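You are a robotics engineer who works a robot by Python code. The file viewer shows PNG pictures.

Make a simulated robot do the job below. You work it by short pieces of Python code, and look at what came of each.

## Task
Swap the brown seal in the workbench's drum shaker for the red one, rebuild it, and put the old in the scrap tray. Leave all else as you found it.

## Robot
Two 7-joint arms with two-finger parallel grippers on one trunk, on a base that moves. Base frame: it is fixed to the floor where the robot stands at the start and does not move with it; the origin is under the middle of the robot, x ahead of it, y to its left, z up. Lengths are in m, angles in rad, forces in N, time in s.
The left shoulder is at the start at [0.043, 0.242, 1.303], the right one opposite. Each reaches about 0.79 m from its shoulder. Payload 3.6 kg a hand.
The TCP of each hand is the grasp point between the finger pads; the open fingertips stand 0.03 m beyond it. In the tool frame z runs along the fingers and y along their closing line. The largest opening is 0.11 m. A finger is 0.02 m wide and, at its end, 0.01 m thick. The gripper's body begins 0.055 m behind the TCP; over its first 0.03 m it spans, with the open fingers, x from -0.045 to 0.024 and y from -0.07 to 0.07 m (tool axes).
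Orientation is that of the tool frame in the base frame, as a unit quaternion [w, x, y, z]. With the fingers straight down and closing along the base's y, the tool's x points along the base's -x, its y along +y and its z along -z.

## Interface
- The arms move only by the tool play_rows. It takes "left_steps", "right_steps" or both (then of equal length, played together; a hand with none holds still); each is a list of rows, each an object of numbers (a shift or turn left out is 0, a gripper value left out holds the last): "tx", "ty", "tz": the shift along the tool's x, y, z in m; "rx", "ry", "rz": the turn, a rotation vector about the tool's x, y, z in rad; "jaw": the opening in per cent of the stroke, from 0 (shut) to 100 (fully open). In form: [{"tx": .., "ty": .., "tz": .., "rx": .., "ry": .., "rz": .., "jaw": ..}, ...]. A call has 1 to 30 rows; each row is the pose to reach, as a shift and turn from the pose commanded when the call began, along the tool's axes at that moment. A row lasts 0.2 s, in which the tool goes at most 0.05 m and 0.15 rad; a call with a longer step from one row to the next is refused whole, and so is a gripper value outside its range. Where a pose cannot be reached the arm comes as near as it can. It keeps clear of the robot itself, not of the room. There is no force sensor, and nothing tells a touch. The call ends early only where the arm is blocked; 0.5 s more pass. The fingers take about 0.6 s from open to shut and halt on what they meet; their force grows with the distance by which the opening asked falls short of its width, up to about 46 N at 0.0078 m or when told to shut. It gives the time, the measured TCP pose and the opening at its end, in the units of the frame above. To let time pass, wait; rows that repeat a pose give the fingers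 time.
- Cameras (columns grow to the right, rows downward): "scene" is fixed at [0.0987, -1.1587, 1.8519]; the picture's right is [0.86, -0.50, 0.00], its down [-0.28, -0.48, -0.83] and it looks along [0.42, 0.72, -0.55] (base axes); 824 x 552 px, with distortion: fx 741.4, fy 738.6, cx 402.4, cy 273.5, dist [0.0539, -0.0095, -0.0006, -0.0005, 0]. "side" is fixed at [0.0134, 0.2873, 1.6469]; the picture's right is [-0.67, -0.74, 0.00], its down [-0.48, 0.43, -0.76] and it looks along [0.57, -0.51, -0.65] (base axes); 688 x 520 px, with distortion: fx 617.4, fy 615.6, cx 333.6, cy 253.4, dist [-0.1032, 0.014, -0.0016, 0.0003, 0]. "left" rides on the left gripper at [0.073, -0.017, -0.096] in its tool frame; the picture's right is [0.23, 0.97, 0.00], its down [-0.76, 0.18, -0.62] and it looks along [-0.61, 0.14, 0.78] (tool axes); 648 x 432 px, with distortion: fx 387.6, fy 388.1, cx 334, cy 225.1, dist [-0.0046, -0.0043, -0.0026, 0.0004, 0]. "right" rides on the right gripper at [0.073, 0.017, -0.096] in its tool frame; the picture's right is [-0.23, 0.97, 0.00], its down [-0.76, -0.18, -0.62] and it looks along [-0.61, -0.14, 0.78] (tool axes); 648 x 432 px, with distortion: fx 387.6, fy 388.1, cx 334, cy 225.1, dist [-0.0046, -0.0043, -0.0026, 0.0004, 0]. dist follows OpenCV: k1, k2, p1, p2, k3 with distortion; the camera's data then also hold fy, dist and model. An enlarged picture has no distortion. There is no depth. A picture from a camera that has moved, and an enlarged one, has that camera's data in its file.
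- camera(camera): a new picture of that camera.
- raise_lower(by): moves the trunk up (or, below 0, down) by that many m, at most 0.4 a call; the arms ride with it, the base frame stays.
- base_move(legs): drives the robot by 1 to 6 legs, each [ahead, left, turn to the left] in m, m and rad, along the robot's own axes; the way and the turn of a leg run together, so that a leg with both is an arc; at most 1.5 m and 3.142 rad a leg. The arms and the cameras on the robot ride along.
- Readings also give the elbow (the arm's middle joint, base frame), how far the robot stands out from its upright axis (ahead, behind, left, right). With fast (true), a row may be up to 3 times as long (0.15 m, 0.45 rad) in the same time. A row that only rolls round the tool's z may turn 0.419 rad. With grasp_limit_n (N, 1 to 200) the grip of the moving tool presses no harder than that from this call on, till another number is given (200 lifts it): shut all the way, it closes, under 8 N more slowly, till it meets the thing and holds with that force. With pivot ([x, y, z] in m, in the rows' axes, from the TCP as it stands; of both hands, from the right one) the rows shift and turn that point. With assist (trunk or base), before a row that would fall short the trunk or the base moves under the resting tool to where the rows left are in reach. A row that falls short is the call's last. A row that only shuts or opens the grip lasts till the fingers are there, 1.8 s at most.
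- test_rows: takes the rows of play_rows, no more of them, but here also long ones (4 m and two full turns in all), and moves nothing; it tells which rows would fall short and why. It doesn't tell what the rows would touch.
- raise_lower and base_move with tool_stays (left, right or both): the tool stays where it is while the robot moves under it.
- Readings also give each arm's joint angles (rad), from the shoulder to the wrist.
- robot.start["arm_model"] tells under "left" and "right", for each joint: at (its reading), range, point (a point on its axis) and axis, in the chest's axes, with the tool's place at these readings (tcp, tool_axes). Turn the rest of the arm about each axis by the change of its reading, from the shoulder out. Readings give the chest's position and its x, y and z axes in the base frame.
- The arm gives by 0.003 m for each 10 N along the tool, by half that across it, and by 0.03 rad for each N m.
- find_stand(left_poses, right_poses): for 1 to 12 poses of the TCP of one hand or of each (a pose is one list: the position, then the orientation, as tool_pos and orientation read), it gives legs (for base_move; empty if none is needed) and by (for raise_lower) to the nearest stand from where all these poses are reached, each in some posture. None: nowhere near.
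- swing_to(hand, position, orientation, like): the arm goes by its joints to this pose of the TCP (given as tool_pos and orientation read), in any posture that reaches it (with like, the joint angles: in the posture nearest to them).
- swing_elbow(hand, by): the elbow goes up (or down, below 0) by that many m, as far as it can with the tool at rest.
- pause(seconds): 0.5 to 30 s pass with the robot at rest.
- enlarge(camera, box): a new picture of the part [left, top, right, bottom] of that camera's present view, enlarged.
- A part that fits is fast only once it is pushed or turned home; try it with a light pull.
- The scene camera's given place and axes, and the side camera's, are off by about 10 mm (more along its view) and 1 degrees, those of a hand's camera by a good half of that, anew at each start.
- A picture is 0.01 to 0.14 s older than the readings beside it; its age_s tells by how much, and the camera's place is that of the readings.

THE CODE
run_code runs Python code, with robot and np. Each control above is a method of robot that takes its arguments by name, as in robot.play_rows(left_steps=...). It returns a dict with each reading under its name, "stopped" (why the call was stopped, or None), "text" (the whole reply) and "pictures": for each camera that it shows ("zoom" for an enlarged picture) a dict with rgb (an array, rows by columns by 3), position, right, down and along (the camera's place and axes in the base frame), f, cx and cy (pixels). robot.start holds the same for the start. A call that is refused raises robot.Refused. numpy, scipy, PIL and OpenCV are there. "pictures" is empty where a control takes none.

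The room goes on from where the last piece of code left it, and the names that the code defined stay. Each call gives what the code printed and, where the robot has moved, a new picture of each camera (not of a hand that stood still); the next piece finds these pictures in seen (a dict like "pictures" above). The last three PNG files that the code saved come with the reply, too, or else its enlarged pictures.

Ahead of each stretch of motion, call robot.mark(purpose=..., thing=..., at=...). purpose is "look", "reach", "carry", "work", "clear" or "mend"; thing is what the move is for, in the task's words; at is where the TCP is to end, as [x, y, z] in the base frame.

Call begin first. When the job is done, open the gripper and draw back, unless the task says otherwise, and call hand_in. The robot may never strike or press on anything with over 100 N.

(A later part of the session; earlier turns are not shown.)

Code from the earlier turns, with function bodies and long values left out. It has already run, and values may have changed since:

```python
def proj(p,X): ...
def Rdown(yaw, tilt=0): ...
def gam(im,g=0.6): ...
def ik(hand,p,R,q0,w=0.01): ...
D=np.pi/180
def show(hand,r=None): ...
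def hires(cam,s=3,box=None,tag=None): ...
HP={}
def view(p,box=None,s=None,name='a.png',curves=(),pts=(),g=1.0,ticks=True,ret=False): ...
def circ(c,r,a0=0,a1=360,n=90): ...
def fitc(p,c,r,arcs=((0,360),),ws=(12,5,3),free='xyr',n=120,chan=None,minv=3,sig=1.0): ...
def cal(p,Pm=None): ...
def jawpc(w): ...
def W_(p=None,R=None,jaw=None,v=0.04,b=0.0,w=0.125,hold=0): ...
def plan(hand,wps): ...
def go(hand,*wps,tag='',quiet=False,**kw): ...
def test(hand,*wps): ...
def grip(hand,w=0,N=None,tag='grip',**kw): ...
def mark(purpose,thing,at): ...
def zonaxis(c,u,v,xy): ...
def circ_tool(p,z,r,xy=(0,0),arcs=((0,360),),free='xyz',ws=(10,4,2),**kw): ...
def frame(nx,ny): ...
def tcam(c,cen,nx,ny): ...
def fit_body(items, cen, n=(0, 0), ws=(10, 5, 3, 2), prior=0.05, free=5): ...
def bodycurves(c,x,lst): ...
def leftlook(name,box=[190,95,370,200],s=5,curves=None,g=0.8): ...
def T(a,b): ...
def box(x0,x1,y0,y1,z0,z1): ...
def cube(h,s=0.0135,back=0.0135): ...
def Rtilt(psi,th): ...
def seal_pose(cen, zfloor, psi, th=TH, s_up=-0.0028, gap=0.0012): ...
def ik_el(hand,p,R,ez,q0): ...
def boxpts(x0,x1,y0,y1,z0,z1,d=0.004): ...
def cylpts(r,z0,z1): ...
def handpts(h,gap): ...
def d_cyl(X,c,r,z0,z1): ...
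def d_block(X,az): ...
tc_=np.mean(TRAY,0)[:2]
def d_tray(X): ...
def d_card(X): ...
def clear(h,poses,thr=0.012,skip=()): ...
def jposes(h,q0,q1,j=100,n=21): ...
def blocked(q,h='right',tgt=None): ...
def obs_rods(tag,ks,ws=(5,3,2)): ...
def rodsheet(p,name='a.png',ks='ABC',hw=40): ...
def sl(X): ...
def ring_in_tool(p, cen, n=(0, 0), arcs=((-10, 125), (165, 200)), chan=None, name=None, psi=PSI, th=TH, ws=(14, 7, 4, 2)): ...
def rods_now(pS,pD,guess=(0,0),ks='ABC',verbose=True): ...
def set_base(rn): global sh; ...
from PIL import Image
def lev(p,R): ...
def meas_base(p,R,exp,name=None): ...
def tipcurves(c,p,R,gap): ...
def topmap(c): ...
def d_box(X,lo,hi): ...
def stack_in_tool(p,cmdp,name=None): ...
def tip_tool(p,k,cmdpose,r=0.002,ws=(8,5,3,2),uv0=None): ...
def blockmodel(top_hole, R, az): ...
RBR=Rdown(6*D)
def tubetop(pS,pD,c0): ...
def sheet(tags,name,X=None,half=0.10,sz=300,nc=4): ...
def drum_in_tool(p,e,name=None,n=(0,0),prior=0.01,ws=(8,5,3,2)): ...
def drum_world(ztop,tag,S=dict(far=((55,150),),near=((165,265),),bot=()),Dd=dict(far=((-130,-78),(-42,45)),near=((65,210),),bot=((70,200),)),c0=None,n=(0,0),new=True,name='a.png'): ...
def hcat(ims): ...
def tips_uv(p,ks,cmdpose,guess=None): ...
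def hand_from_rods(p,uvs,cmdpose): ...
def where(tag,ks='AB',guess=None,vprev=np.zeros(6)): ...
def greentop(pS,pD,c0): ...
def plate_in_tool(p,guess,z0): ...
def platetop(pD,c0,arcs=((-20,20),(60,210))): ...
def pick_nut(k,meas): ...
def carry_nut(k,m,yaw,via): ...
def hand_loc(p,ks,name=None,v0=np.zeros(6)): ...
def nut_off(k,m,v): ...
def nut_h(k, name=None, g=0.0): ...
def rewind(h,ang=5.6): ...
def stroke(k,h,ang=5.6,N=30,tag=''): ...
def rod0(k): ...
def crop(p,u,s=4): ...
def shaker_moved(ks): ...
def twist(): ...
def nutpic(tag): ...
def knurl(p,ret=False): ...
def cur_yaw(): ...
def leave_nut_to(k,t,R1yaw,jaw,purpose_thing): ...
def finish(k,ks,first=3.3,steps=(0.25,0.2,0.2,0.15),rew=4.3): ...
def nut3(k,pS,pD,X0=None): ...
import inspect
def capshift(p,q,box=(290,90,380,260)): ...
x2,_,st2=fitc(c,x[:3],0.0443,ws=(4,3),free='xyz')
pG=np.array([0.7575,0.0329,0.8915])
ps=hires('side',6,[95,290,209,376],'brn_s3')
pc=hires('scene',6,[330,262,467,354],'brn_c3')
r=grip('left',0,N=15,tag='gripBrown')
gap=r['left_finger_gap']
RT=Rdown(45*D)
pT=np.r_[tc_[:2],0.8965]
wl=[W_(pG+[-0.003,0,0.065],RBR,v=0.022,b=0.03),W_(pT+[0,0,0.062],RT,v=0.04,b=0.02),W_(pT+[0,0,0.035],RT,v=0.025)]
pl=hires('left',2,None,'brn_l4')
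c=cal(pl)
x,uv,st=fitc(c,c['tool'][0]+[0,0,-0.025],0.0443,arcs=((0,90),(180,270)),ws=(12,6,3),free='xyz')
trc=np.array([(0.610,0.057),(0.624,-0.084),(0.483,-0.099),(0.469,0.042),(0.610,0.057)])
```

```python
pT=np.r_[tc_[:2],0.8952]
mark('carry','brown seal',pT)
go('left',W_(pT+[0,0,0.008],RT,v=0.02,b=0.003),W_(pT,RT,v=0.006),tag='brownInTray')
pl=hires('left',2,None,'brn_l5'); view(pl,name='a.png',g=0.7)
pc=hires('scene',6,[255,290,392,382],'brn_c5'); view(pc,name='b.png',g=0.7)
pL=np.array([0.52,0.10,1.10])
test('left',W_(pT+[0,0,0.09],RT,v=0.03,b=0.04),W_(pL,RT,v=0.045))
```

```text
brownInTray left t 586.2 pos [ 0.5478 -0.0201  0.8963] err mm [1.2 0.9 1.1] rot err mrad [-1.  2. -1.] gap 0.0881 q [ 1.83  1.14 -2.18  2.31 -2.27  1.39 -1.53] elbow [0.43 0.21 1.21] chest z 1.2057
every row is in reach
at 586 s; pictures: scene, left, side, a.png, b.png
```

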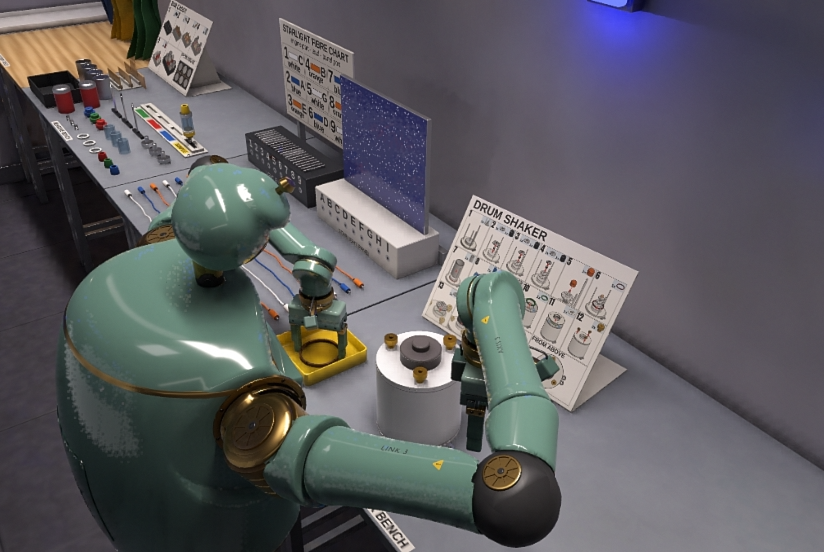

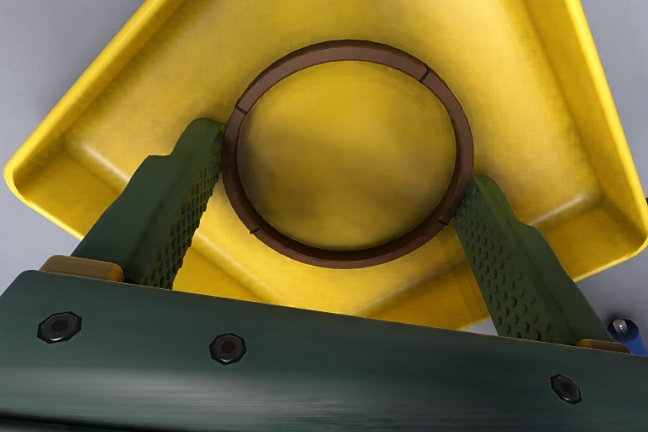

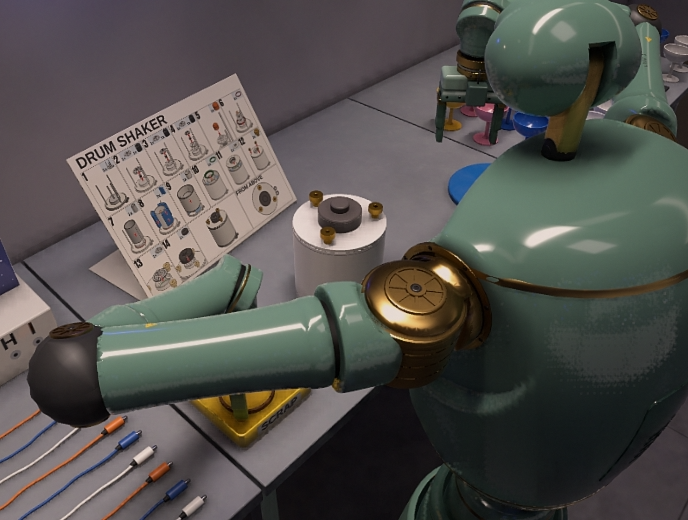

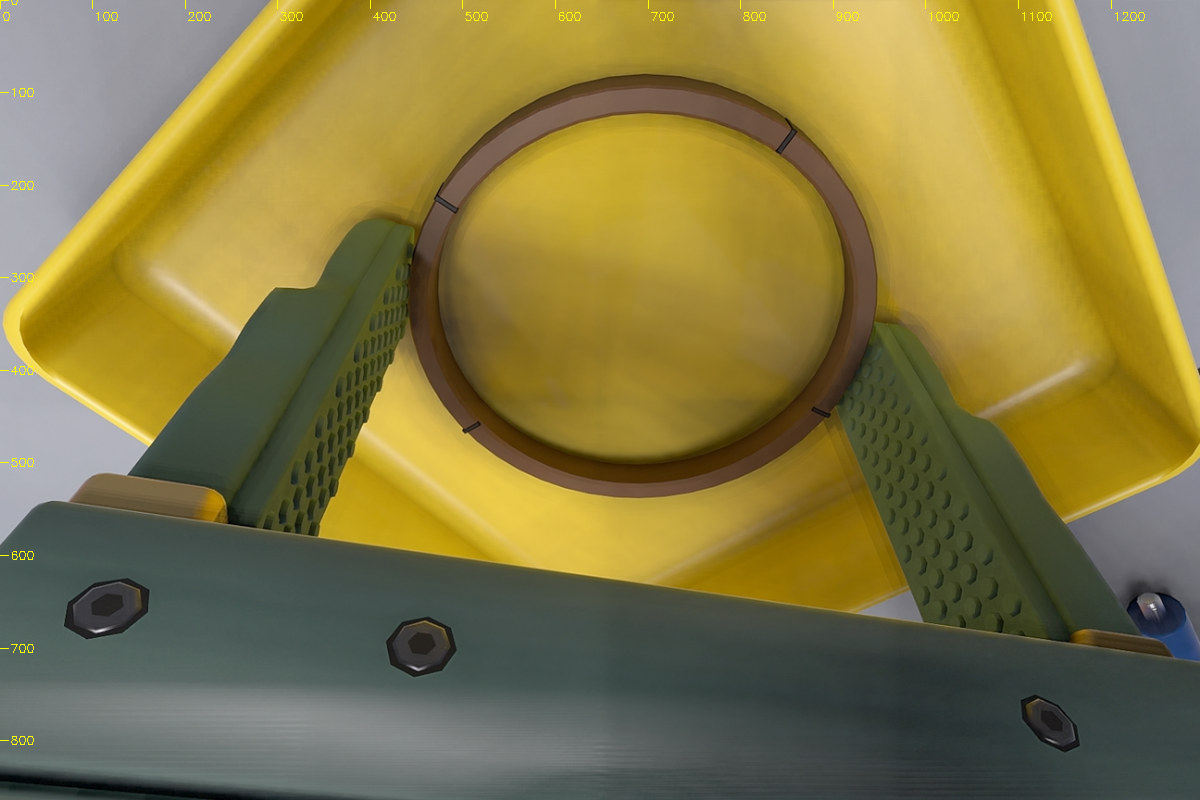

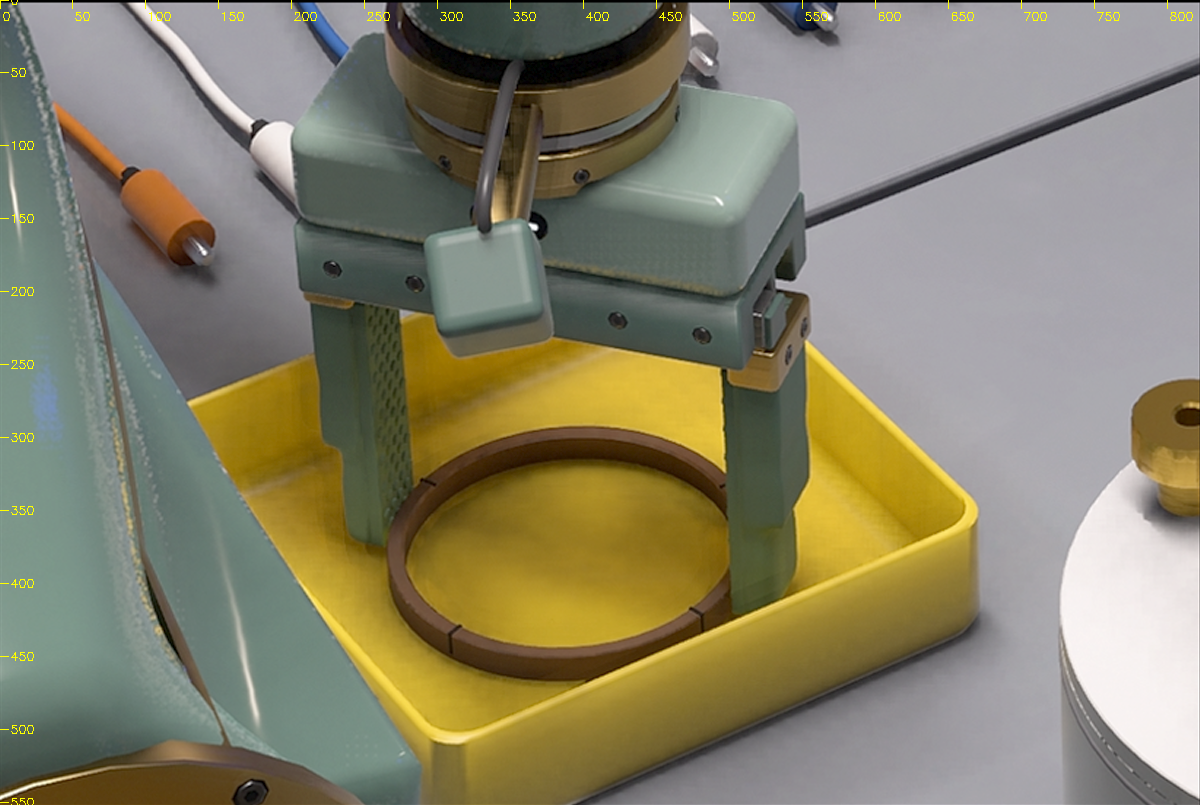

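```python
pL=np.array([0.53,0.11,1.09])
mark('clear','brown seal',pL)
go('left',W_(pT,RT,jaw=jawpc(0.099),hold=2),W_(pT+[0,0,0.10],RT,v=0.03,b=0.04),W_(pL,RT,jaw=jawpc(0.104),v=0.045),tag='leftClear')
pc=hires('scene',4,[255,290,490,470],'fin_c'); view(pc,name='a.png',g=0.75)
ps=hires('side',4,[170,170,420,460],'fin_s'); view(ps,name='b.png',g=0.75)
Image.fromarray(np.vstack([robot.start['pictures']['scene']['rgb'],robot.camera(camera='scene')['pictures']['scene']['rgb']])).save('c.png')
```

```text
leftClear left t 589.1 pos [0.5315 0.1098 1.0913] err mm [ 1.5 -0.2  1.3] rot err mrad [-4.  0.  0.] gap 0.1033 q [ 2.38  1.63 -1.94  2.25 -2.24  2.31 -2.55] elbow [0.29 0.26 1.2 ] chest z 1.2056
at 589 s; pictures: scene, left, side, a.png, b.png, c.png
```

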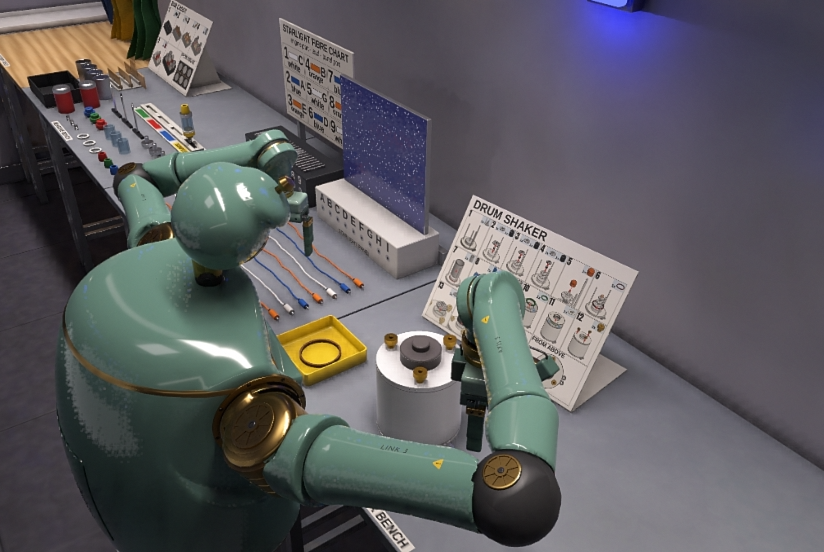

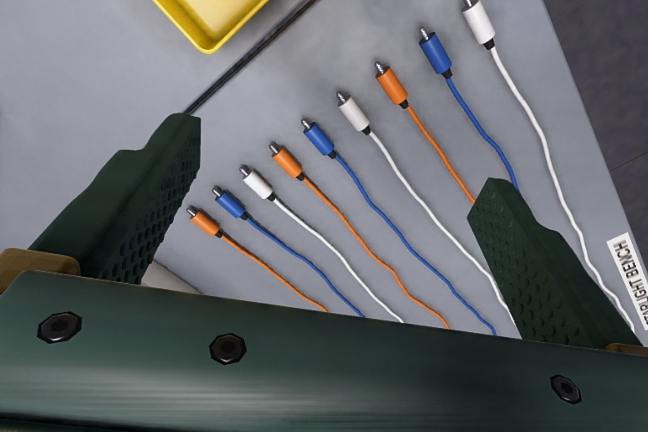

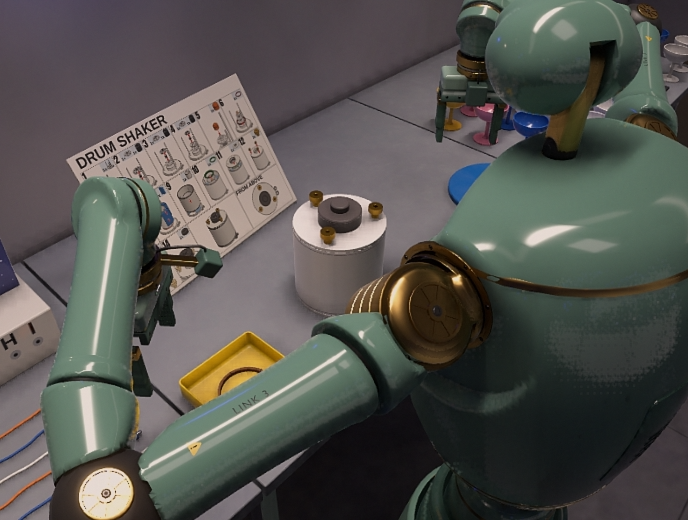

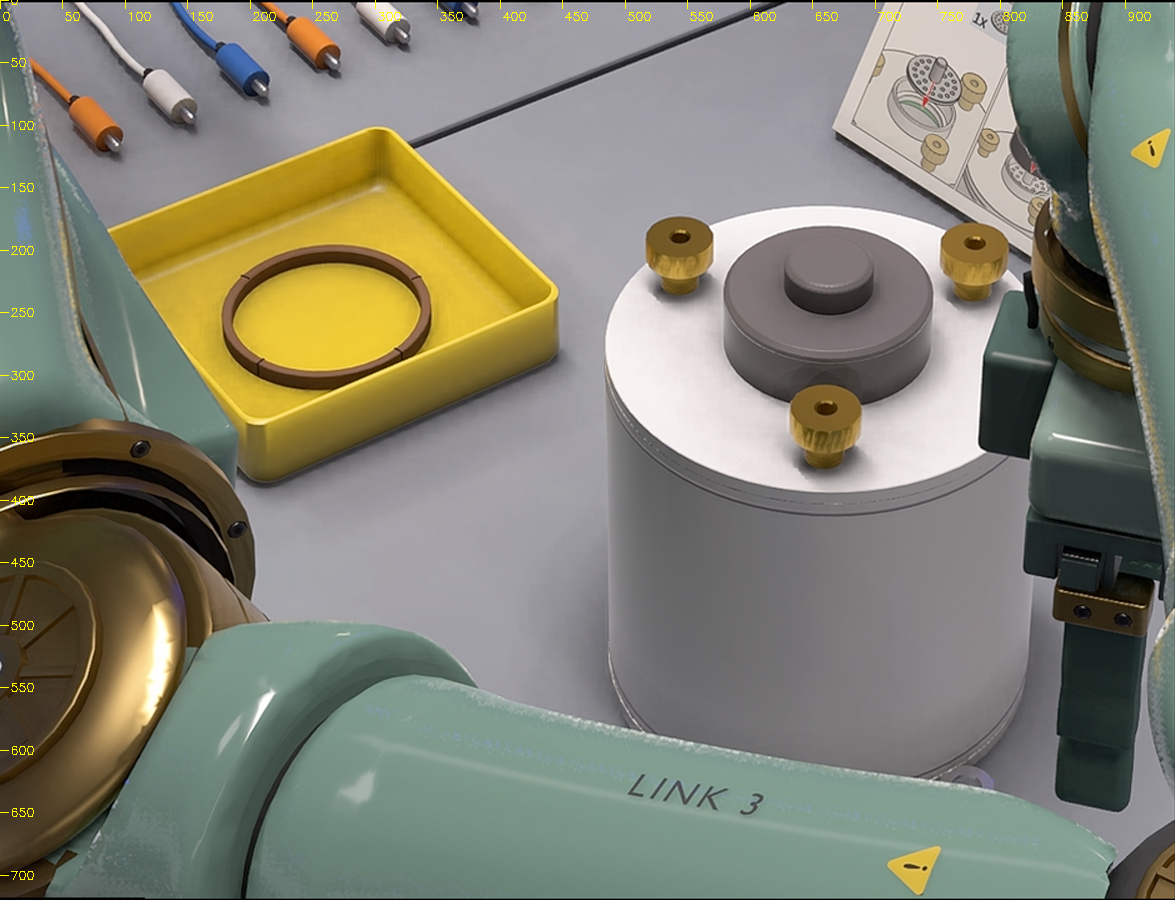

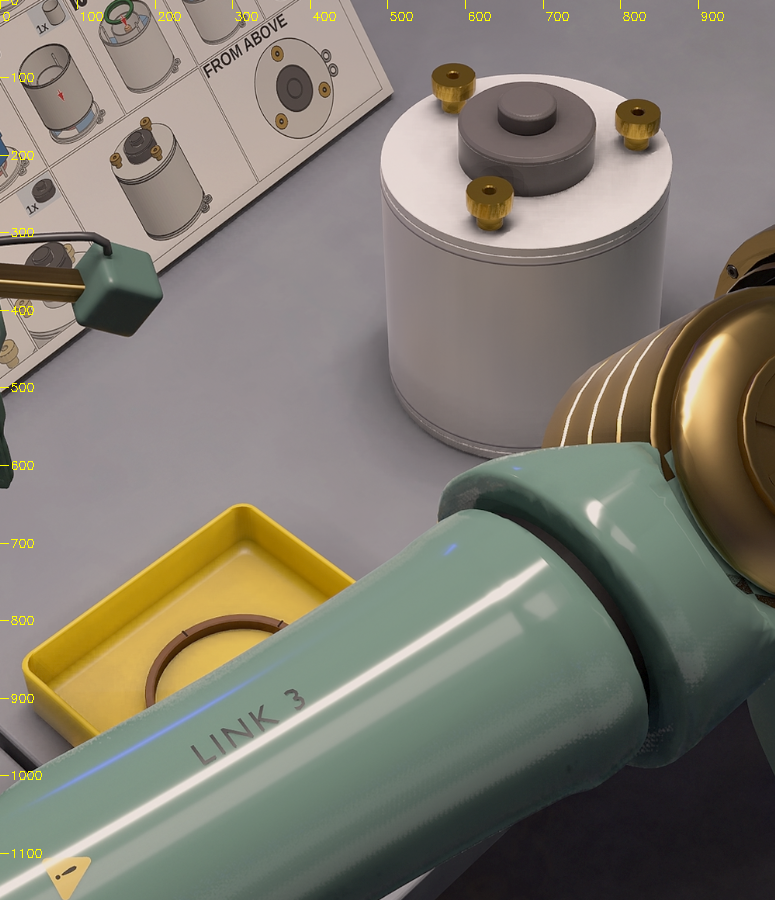

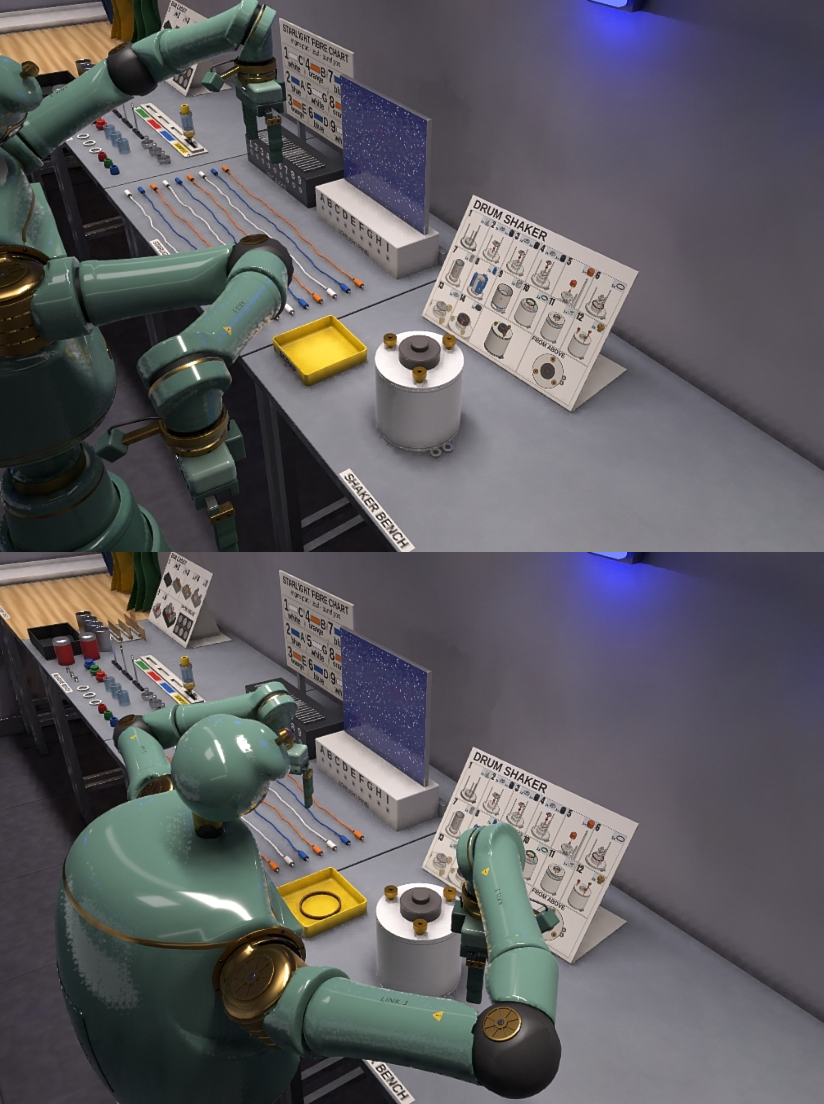

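```python
Image.fromarray(np.hstack([robot.start['pictures']['side']['rgb'],robot.camera(camera='side')['pictures']['side']['rgb']])).save('a.png')
pr=hires('right',2,None,'fin_r'); view(pr,name='b.png',g=0.75)
a=hires('side',6,[285,180,399,266],'fin_top')
Image.fromarray(np.hstack([gam(HP['D2']['rgb'],0.7),gam(a['rgb'],0.7)])).save('c.png')
print(shaker_moved('')); show('left'); show('right')
```

```text
{'plate': array([-0. ,  0.1])}
left t 589.1 pos [0.5315 0.1098 1.0913] err mm [ 1.5 -0.2  1.3] rot err mrad [-4.  0.  0.] gap 0.1033 q [ 2.38  1.63 -1.94  2.25 -2.24  2.31 -2.55] elbow [0.29 0.26 1.2 ] chest z 1.2056
right t 589.1 pos [ 0.5776 -0.5514  1.1293] err mm [-2.4 -1.4 -0.7] rot err mrad [-0.  4. -3.] gap 0.0848 q [ 2.22  1.06 -1.75  2.21 -1.87  2.02  1.25] elbow [ 0.43 -0.8   1.29] chest z 1.2056
at 589 s; pictures: a.png, b.png, c.png
```

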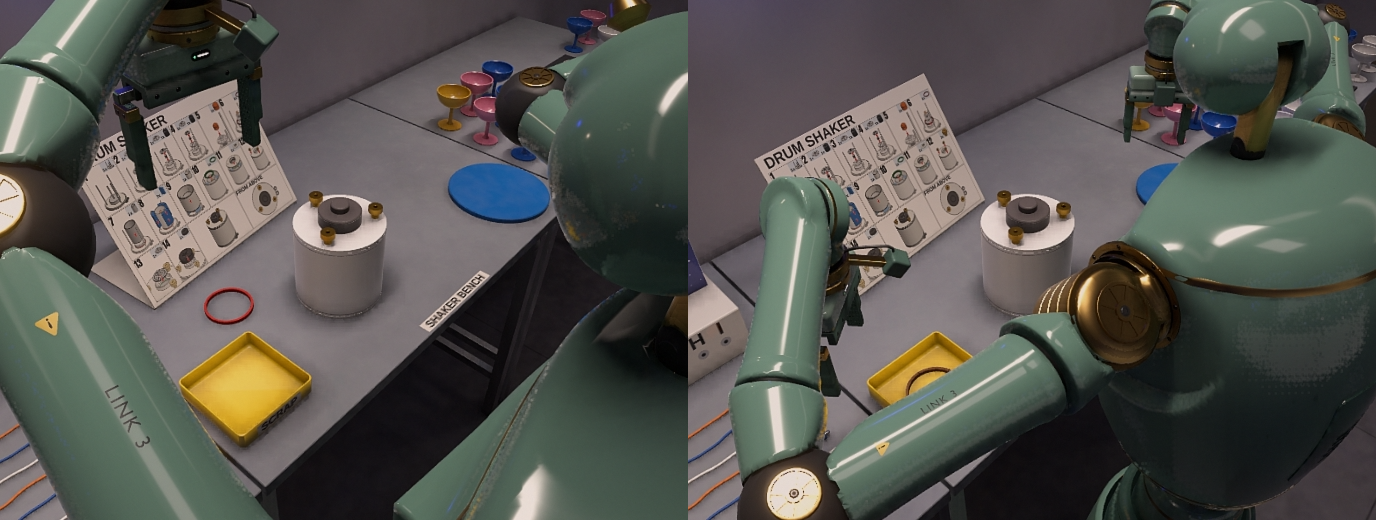

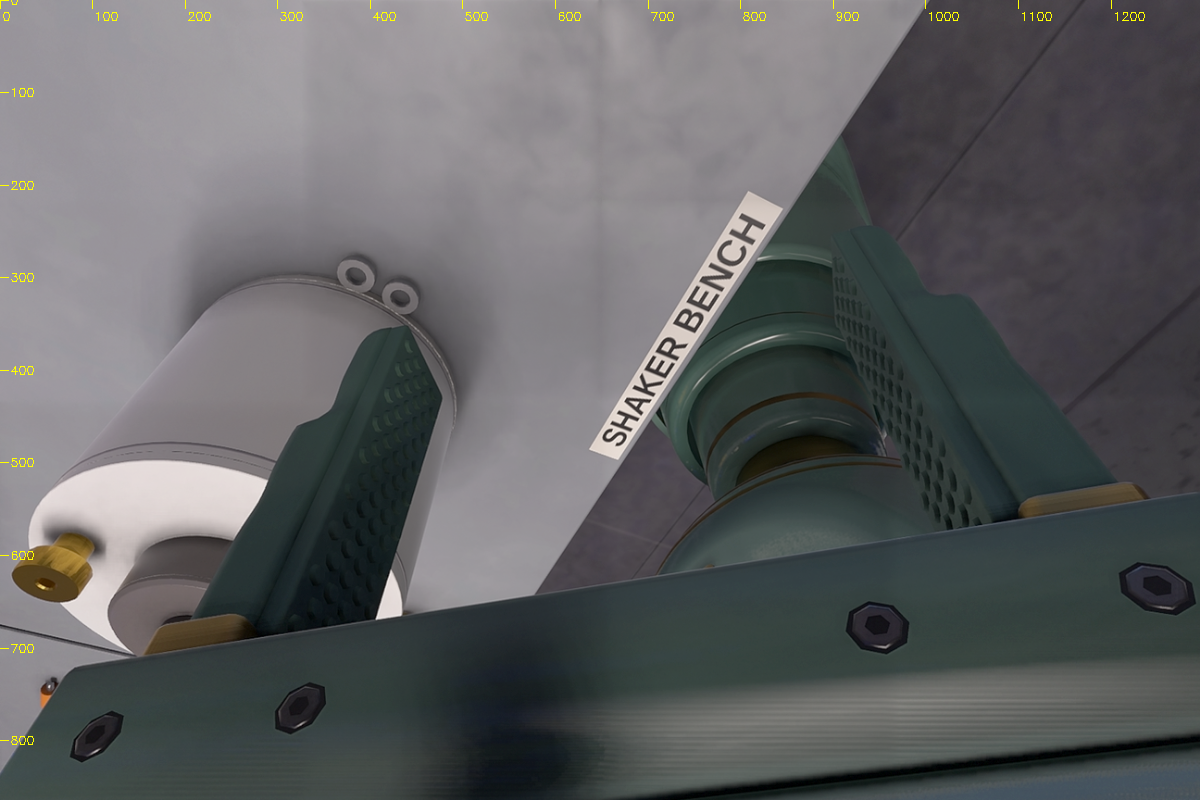

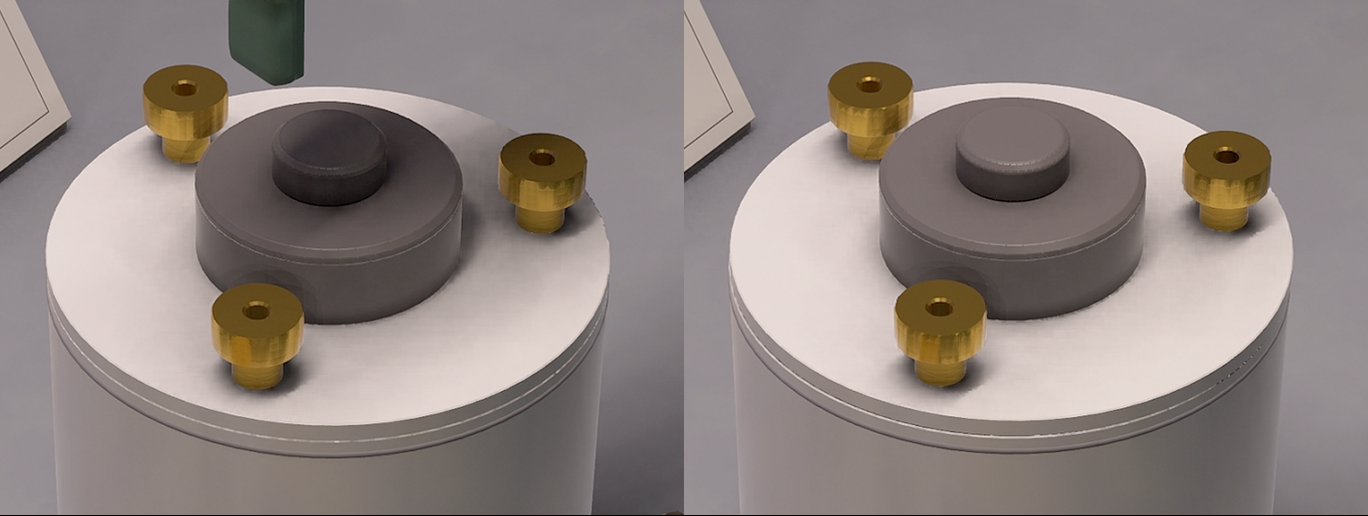

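Request:
hand_in()

```text
Handed in.
```

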